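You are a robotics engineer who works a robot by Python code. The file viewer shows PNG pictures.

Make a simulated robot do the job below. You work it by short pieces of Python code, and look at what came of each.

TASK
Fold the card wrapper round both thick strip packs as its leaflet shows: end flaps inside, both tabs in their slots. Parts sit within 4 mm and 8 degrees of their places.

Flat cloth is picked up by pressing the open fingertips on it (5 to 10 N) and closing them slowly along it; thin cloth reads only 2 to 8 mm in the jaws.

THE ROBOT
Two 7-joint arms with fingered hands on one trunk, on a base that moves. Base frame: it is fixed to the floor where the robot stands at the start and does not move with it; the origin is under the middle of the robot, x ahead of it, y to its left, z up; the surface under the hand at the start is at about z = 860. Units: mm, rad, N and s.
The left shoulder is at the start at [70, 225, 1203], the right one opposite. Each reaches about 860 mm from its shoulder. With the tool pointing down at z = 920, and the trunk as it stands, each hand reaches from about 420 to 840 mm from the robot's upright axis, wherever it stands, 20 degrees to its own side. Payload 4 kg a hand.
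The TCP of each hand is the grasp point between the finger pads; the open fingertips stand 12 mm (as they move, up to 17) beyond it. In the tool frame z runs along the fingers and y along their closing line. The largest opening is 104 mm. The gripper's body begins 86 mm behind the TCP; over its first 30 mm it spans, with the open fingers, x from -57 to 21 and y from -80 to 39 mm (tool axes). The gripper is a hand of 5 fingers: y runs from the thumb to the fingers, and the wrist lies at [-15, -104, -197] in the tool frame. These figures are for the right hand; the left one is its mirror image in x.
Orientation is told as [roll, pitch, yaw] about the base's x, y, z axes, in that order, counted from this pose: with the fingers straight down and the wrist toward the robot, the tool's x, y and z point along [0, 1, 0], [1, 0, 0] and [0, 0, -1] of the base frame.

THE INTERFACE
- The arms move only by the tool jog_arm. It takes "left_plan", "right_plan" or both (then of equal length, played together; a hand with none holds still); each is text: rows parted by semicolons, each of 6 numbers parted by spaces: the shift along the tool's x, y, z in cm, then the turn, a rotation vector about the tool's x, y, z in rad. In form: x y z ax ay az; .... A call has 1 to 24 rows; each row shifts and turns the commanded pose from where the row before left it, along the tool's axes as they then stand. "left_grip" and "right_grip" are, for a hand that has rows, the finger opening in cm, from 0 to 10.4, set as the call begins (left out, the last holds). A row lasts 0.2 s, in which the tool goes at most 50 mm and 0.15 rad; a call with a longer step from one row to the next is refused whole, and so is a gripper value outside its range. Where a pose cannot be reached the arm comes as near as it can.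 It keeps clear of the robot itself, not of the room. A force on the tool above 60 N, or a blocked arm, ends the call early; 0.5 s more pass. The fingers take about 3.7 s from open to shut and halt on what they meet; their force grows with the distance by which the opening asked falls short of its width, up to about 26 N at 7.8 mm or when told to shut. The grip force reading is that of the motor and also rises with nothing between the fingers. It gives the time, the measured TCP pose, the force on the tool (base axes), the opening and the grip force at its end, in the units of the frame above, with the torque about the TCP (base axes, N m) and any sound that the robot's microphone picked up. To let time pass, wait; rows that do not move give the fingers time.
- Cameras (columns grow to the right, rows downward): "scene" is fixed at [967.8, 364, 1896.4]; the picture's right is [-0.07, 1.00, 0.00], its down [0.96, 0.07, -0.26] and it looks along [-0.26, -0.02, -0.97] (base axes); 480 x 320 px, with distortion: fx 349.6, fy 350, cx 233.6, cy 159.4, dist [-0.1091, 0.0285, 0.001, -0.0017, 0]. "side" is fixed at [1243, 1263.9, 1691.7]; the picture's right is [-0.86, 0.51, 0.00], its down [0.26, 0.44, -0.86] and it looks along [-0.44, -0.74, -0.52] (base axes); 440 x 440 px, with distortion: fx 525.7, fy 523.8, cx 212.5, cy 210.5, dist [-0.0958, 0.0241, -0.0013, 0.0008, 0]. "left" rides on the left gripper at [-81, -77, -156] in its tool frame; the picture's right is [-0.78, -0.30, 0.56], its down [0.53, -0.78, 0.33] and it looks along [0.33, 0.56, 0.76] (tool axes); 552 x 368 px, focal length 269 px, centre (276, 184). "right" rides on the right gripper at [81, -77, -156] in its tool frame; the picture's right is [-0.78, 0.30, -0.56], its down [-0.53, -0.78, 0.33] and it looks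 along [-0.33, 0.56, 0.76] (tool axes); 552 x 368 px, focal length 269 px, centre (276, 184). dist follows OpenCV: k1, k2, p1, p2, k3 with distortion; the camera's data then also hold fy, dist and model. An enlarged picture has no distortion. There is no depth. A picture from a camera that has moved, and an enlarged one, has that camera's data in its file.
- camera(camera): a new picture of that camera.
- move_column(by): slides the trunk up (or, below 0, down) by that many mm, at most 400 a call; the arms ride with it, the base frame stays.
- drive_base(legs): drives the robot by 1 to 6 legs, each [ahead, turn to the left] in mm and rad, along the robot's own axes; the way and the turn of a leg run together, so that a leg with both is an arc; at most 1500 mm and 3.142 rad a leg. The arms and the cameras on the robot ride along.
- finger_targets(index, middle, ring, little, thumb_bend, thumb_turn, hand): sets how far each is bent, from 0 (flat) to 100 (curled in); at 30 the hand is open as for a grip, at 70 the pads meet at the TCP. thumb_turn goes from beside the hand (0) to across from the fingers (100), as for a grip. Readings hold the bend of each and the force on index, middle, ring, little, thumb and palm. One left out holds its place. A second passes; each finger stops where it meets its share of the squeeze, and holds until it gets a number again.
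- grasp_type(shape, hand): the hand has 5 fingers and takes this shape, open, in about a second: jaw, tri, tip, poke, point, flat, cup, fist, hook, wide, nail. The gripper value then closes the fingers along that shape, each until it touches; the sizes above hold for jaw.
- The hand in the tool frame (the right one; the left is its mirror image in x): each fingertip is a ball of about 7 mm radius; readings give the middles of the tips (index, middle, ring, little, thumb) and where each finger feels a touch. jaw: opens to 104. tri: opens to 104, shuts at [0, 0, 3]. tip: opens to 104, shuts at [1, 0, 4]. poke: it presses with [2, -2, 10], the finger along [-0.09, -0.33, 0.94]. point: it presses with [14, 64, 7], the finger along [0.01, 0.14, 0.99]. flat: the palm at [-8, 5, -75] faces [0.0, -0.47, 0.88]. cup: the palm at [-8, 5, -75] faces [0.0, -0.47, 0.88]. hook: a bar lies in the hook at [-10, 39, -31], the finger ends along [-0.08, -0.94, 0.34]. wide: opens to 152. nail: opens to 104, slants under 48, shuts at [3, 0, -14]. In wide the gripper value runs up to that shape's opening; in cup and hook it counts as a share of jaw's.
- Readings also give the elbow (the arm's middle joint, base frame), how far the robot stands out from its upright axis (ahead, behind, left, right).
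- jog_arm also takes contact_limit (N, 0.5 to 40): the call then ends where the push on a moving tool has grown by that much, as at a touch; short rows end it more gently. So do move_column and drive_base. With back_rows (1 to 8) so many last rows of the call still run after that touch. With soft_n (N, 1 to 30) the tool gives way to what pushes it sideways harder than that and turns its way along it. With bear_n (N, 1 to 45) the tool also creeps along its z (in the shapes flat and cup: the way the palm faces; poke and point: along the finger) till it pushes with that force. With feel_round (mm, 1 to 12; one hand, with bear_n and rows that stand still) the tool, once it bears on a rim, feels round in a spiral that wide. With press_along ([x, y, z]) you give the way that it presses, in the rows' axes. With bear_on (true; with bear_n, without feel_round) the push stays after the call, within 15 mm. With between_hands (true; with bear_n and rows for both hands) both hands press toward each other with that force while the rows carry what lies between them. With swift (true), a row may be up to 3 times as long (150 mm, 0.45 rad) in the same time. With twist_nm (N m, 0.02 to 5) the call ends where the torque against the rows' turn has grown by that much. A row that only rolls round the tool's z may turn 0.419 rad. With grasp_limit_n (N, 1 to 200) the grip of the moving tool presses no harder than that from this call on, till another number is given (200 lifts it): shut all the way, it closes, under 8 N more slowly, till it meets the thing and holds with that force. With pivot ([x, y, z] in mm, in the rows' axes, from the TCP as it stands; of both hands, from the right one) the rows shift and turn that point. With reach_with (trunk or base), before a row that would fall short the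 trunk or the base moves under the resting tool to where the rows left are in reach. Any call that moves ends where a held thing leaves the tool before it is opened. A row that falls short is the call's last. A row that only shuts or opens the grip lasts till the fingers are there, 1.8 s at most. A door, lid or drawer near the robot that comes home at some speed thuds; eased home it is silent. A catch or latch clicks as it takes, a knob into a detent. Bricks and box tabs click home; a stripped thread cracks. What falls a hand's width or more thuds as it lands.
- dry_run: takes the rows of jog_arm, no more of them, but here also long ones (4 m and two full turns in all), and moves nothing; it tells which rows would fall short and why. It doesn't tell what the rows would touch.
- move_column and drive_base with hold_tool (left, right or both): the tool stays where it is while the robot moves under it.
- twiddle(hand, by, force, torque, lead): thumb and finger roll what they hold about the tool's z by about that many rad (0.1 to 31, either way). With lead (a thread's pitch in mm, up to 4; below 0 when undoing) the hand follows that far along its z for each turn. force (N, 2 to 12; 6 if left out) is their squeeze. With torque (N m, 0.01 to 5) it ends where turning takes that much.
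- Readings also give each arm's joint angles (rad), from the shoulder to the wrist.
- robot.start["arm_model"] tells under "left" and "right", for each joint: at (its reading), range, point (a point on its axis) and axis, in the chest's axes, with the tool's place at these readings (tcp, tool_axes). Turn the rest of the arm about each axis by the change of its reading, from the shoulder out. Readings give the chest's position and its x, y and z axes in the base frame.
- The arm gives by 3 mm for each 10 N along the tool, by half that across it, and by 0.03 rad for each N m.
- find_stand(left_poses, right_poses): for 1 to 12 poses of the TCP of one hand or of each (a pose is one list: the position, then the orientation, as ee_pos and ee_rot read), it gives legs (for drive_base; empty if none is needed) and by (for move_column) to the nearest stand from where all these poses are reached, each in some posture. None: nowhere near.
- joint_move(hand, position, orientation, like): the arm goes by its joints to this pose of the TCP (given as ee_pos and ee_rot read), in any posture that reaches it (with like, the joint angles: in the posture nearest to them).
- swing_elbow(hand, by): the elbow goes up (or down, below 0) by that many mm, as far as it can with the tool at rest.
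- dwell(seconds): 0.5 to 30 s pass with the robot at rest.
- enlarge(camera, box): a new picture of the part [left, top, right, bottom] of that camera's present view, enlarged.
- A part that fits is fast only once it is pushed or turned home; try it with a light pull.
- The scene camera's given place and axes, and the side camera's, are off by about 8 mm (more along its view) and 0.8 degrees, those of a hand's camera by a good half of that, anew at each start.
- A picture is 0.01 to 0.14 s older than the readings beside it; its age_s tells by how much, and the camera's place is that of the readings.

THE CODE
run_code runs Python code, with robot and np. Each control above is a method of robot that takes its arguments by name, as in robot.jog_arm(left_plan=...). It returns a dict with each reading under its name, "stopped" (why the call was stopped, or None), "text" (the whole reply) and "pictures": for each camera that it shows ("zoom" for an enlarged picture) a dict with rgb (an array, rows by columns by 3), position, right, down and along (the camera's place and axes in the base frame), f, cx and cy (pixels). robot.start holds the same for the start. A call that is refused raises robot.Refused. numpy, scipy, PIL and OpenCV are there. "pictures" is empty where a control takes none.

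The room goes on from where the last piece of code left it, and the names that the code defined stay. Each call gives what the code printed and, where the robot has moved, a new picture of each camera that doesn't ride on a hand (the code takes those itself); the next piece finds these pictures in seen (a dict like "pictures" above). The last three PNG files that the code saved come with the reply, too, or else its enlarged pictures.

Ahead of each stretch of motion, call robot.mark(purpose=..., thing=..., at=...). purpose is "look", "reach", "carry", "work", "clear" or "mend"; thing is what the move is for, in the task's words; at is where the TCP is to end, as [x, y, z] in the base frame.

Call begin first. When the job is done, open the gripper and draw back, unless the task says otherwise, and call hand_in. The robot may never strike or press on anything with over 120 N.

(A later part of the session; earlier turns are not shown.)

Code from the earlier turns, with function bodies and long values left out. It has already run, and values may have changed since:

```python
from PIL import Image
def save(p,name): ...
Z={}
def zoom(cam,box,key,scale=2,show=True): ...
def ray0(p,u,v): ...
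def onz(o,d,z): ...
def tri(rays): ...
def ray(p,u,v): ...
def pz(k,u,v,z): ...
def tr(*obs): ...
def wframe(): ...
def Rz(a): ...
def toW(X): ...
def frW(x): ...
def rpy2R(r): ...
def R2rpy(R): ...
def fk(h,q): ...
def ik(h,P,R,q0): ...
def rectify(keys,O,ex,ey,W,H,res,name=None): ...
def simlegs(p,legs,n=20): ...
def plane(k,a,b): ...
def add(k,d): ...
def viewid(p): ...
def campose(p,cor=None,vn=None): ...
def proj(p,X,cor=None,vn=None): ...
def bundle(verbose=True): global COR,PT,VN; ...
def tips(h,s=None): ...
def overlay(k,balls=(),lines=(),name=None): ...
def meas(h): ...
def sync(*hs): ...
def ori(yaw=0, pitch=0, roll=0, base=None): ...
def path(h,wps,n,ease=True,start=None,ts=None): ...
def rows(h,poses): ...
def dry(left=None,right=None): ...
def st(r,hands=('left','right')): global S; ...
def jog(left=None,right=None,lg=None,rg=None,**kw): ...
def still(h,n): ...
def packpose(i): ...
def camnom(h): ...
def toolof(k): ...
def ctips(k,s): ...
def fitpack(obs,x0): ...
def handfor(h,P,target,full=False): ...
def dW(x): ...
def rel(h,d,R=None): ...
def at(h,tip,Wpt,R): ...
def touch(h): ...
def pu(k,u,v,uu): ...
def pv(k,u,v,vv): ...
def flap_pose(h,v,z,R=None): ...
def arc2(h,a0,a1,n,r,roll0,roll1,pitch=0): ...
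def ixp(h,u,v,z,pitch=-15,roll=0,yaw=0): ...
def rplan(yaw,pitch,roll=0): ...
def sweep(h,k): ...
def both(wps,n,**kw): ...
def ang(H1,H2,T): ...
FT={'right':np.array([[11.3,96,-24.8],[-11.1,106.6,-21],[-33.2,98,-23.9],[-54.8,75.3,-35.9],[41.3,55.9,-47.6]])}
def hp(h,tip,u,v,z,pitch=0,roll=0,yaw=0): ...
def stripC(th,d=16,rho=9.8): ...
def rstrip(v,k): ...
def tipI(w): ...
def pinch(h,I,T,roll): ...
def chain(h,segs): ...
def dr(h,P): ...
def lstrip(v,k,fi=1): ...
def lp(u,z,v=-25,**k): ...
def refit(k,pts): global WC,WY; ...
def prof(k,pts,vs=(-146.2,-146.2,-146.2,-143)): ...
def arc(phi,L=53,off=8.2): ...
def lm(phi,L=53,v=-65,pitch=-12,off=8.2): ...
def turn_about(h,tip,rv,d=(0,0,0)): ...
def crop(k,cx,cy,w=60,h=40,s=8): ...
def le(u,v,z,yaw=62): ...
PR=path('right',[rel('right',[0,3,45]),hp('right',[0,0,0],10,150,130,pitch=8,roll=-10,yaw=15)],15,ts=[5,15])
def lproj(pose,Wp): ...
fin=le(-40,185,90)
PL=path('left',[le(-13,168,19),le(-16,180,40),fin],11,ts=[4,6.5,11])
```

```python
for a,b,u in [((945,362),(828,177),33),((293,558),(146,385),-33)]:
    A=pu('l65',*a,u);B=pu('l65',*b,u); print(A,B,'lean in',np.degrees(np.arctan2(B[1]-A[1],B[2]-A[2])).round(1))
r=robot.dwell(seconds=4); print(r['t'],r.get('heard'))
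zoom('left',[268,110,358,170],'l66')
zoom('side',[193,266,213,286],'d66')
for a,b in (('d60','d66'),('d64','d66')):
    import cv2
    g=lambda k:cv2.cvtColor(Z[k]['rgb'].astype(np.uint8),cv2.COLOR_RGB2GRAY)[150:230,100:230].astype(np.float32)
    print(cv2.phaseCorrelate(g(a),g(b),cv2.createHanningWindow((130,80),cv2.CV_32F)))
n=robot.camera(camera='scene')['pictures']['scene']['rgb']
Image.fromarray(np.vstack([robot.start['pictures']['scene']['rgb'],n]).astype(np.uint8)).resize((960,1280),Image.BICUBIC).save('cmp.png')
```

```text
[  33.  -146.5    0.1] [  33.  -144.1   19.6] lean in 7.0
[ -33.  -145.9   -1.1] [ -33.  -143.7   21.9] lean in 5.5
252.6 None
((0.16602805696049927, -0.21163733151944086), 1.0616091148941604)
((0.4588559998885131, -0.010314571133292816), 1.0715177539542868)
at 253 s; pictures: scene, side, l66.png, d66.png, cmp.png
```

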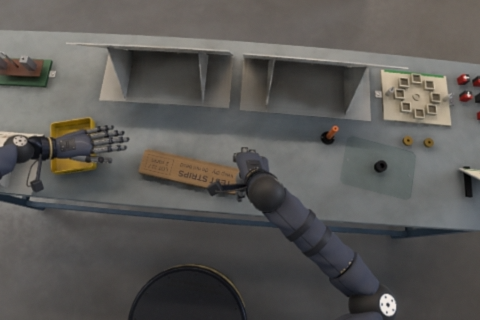

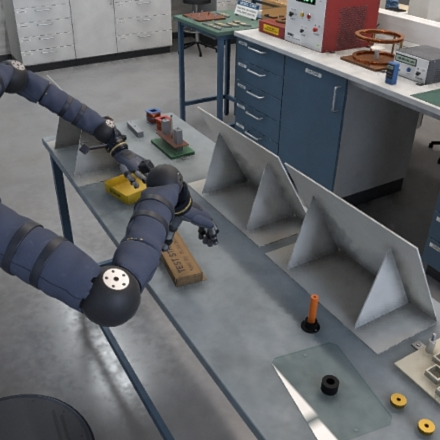

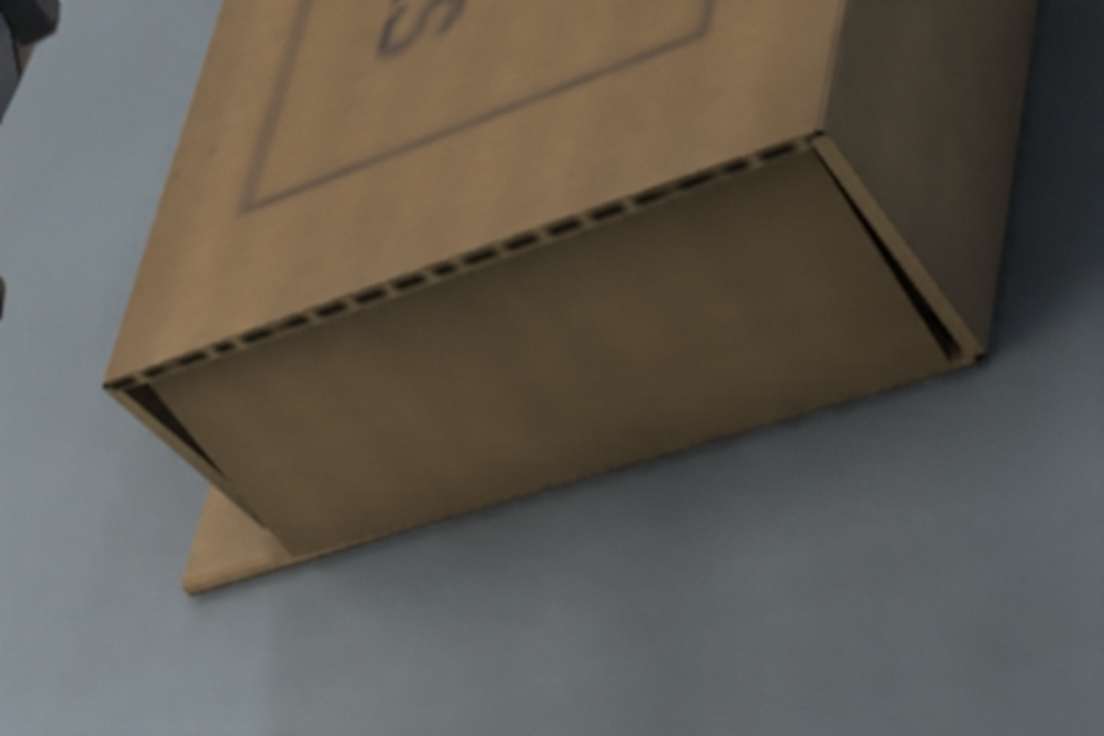

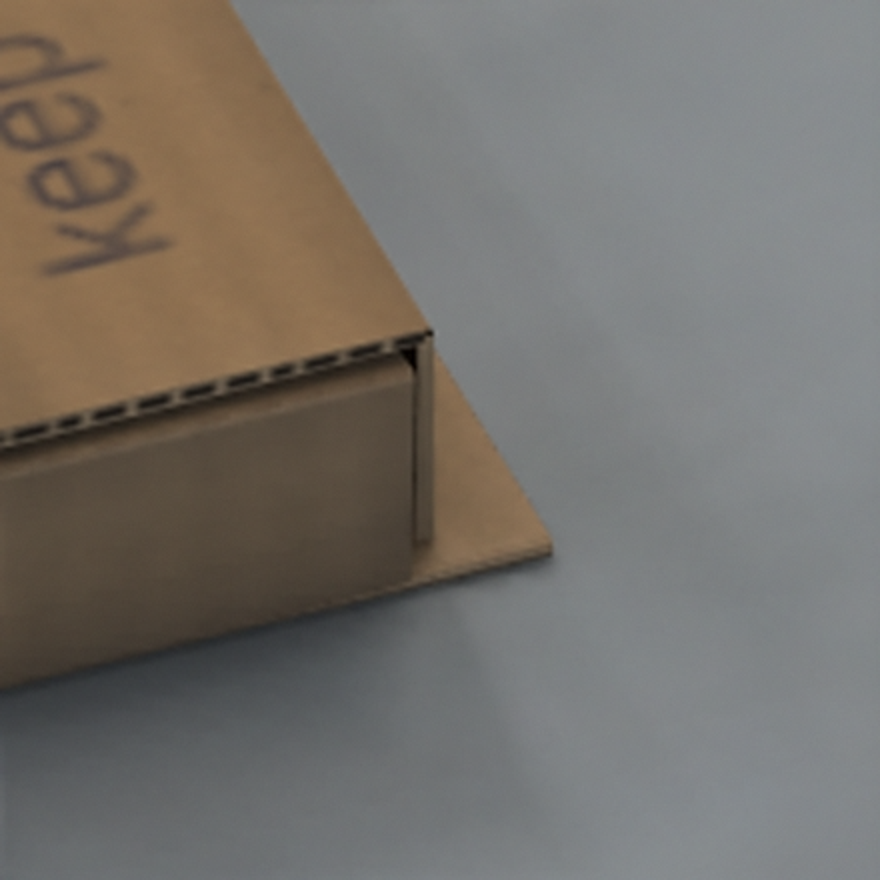

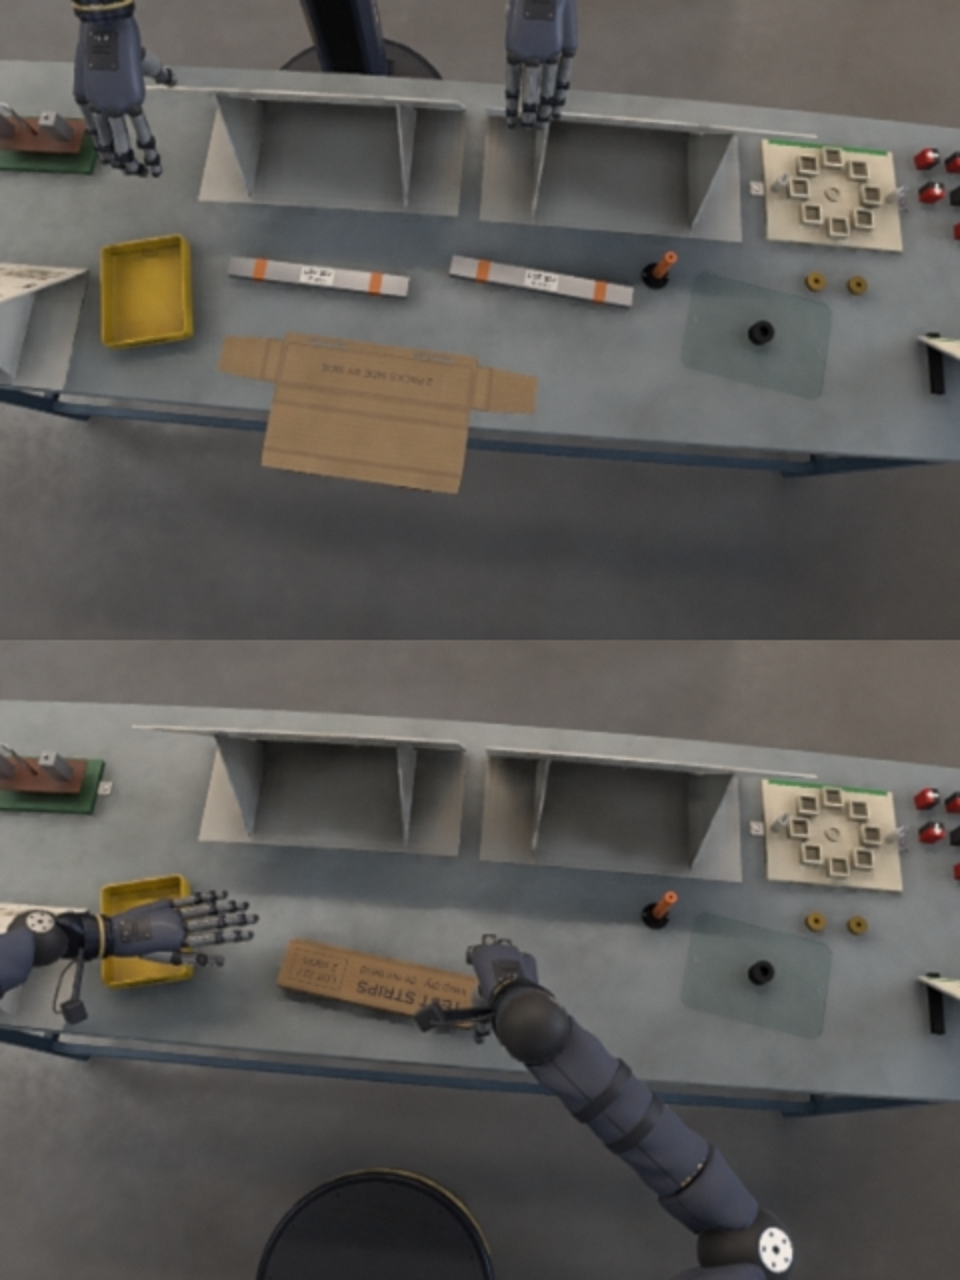

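```python
from scipy.ndimage import map_coordinates, gaussian_filter
def edge(k,a,b,sign,w=7,n=30):
    g=gaussian_filter(Z[k]['rgb'].astype(float).mean(2),0.6); a=np.array(a,float);b=np.array(b,float)
    d=(b-a)/np.linalg.norm(b-a); nn=np.array([-d[1],d[0]]); nn*=np.sign(nn[0]); pts=[]
    for t in np.linspace(0,1,n):
        s=np.arange(-w,w,0.1); P=(a+t*(b-a))[None]+s[:,None]*nn
        val=map_coordinates(g,[(P[:,1]+.5)/2-.5,(P[:,0]+.5)/2-.5],order=3); pts.append(P[np.argmax(sign*np.gradient(val))])
    pts=np.array(pts); c=np.polyfit(pts[:,1],pts[:,0],1); res=pts[:,0]-np.polyval(c,pts[:,1])
    return (np.polyval(c,a[1]),a[1]),(np.polyval(c,b[1]),b[1]),res.std().round(2)
for k,o in (('l65',(0,0)),('l66',(3,-2))):
  for a,b,sg,u in [((936,347),(858,225),-1,33),((282,546),(270,532),-1,-33),((192,442),(153,394),1,-33)]:
    a2,b2,rs=edge(k,np.add(a,o),np.add(b,o),sg); A=pu(k,*a2,u);B=pu(k,*b2,u); print(k,np.round(a2,1),np.round(b2,1),rs,A,B,np.degrees(np.arctan2(B[1]-A[1],B[2]-A[2])).round(1))
```

```text
l65 [935.8 347. ] [858.4 225. ] 0.2 [  33.  -146.3    1.7] [  33.  -144.7   14.7] 6.9
l65 [278.9 546. ] [266.9 532. ] 0.2 [ -33.  -146.1    1.1] [ -33.  -145.9    3. ] 5.2
l65 [192.3 442. ] [153. 394.] 0.19 [ -33.  -144.6   14.8] [ -33.  -143.9   20.9] 6.9
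l66 [938.8 345. ] [861.2 223. ] 0.16 [  33.  -146.2    1.5] [  33.  -144.7   14.5] 6.8
l66 [280.9 544. ] [269.1 530. ] 0.3 [ -33.  -146.1    1. ] [ -33.  -145.9    2.9] 5.9
l66 [194.2 440. ] [154.8 392. ] 0.21 [ -33.  -144.6   14.7] [ -33.  -143.9   20.8] 6.7
at 253 s; pictures: none, as the robot has not moved
```

```python
def edge2(k,a,b,sign,w=6):
    a2,b2,rs=edge(k,a,b,sign,w=w,n=20); return np.array(a2),np.array(b2),rs
for k,a,b in (('d42',(423,321),(415,352)),('d60',(417,352),(416,500)),('d46',(428,350),(419,470))):
    a2,b2,rs=edge2(k,a,b,1)
    # strip end tapers from v=146.2 at the crease to about 143 at its lower edge
    A=pv(k,*a2,146.0); B=pv(k,*b2,146.0)
    for _ in range(5): B=pv(k,*b2,146.0-3.2*(A[2]-B[2])/24.8)
    o=toW(Z[k]['position'])
    print(k,a2.round(1),b2.round(1),rs,'slope',((b2[0]-a2[0])/(b2[1]-a2[1])).round(3),A,B,'lean in',np.degrees(np.arctan2(B[0]-A[0],A[2]-B[2])).round(1),'inner face at z=2',(A[0]+(B[0]-A[0])*(A[2]-2)/(A[2]-B[2])).round(1))
print('labels r33',[toW(pz('r33',*p,879.9)) for p in [(400,394),(522,383),(408,461),(528,452)]],'corners',toW(pz('r33',190,366,861.9)),toW(pz('r33',882,281,861.9)),'slots',[toW(pz('r33',*p,861.9)) for p in [(382,366),(611,339)]])
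zoom('side',[170,274,186,290],'d67')
a=Z['d67']['rgb']/255.; Image.fromarray((a**0.45*255).astype(np.uint8)).resize((880,880),Image.BICUBIC).save('d67.png')
```

```text
d42 [422.5 321. ] [413. 352.] 0.3 slope -0.307 [-34.9 146.   26.1] [-34.2 145.6  22.7] lean in 11.7 inner face at z=2 -29.9
d60 [419.1 352. ] [416.3 500. ] 1.11 slope -0.019 [-34.6 146.   22.9] [-35.1 143.7   5.1] lean in -1.7 inner face at z=2 -35.2
d46 [427.9 350. ] [419.5 470. ] 0.8 slope -0.07 [-35.4 146.   22.9] [-35.3 144.2   8.7] lean in 0.6 inner face at z=2 -35.2
labels r33 [array([-27.4, -26.3,  18. ]), array([-26.9,  23.7,  18. ]), array([ -3.2, -26.9,  18. ]), array([-3.2, 22.5, 18. ])] corners [ -47.2 -145.4    0. ] [-46.7 146.6   0. ] slots [array([-38., -49.,   0.]), array([-38.2,  49.4,   0. ])]
at 253 s; pictures: d67.png
```

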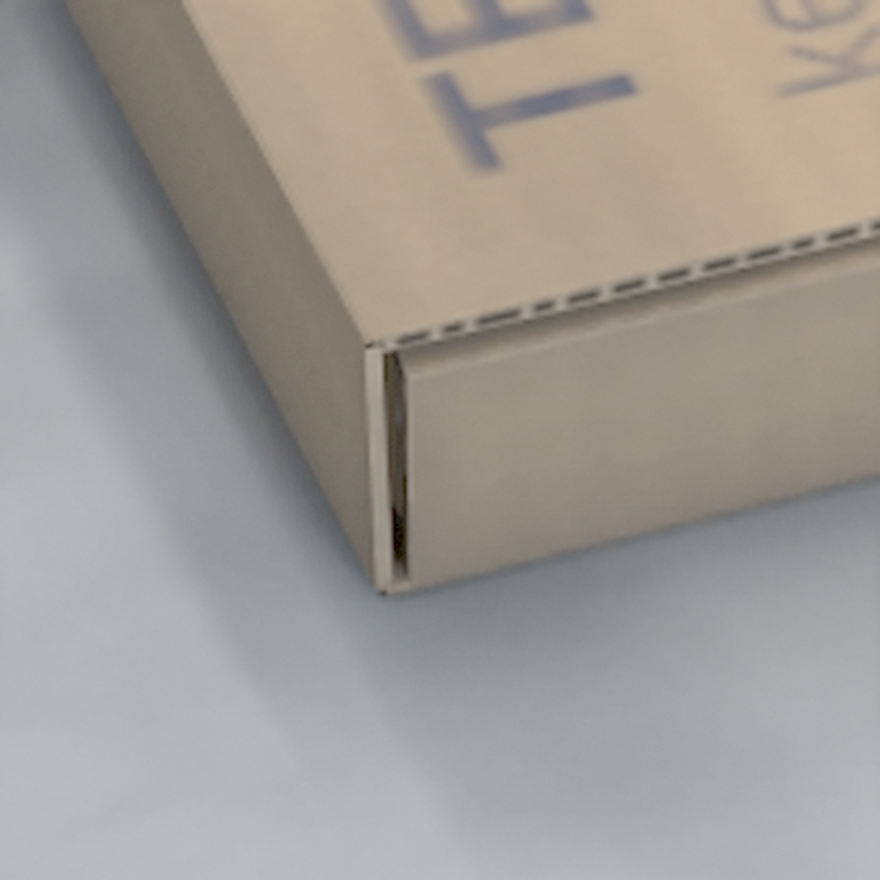

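Request:
hand_in()

```text
Handed in.
```

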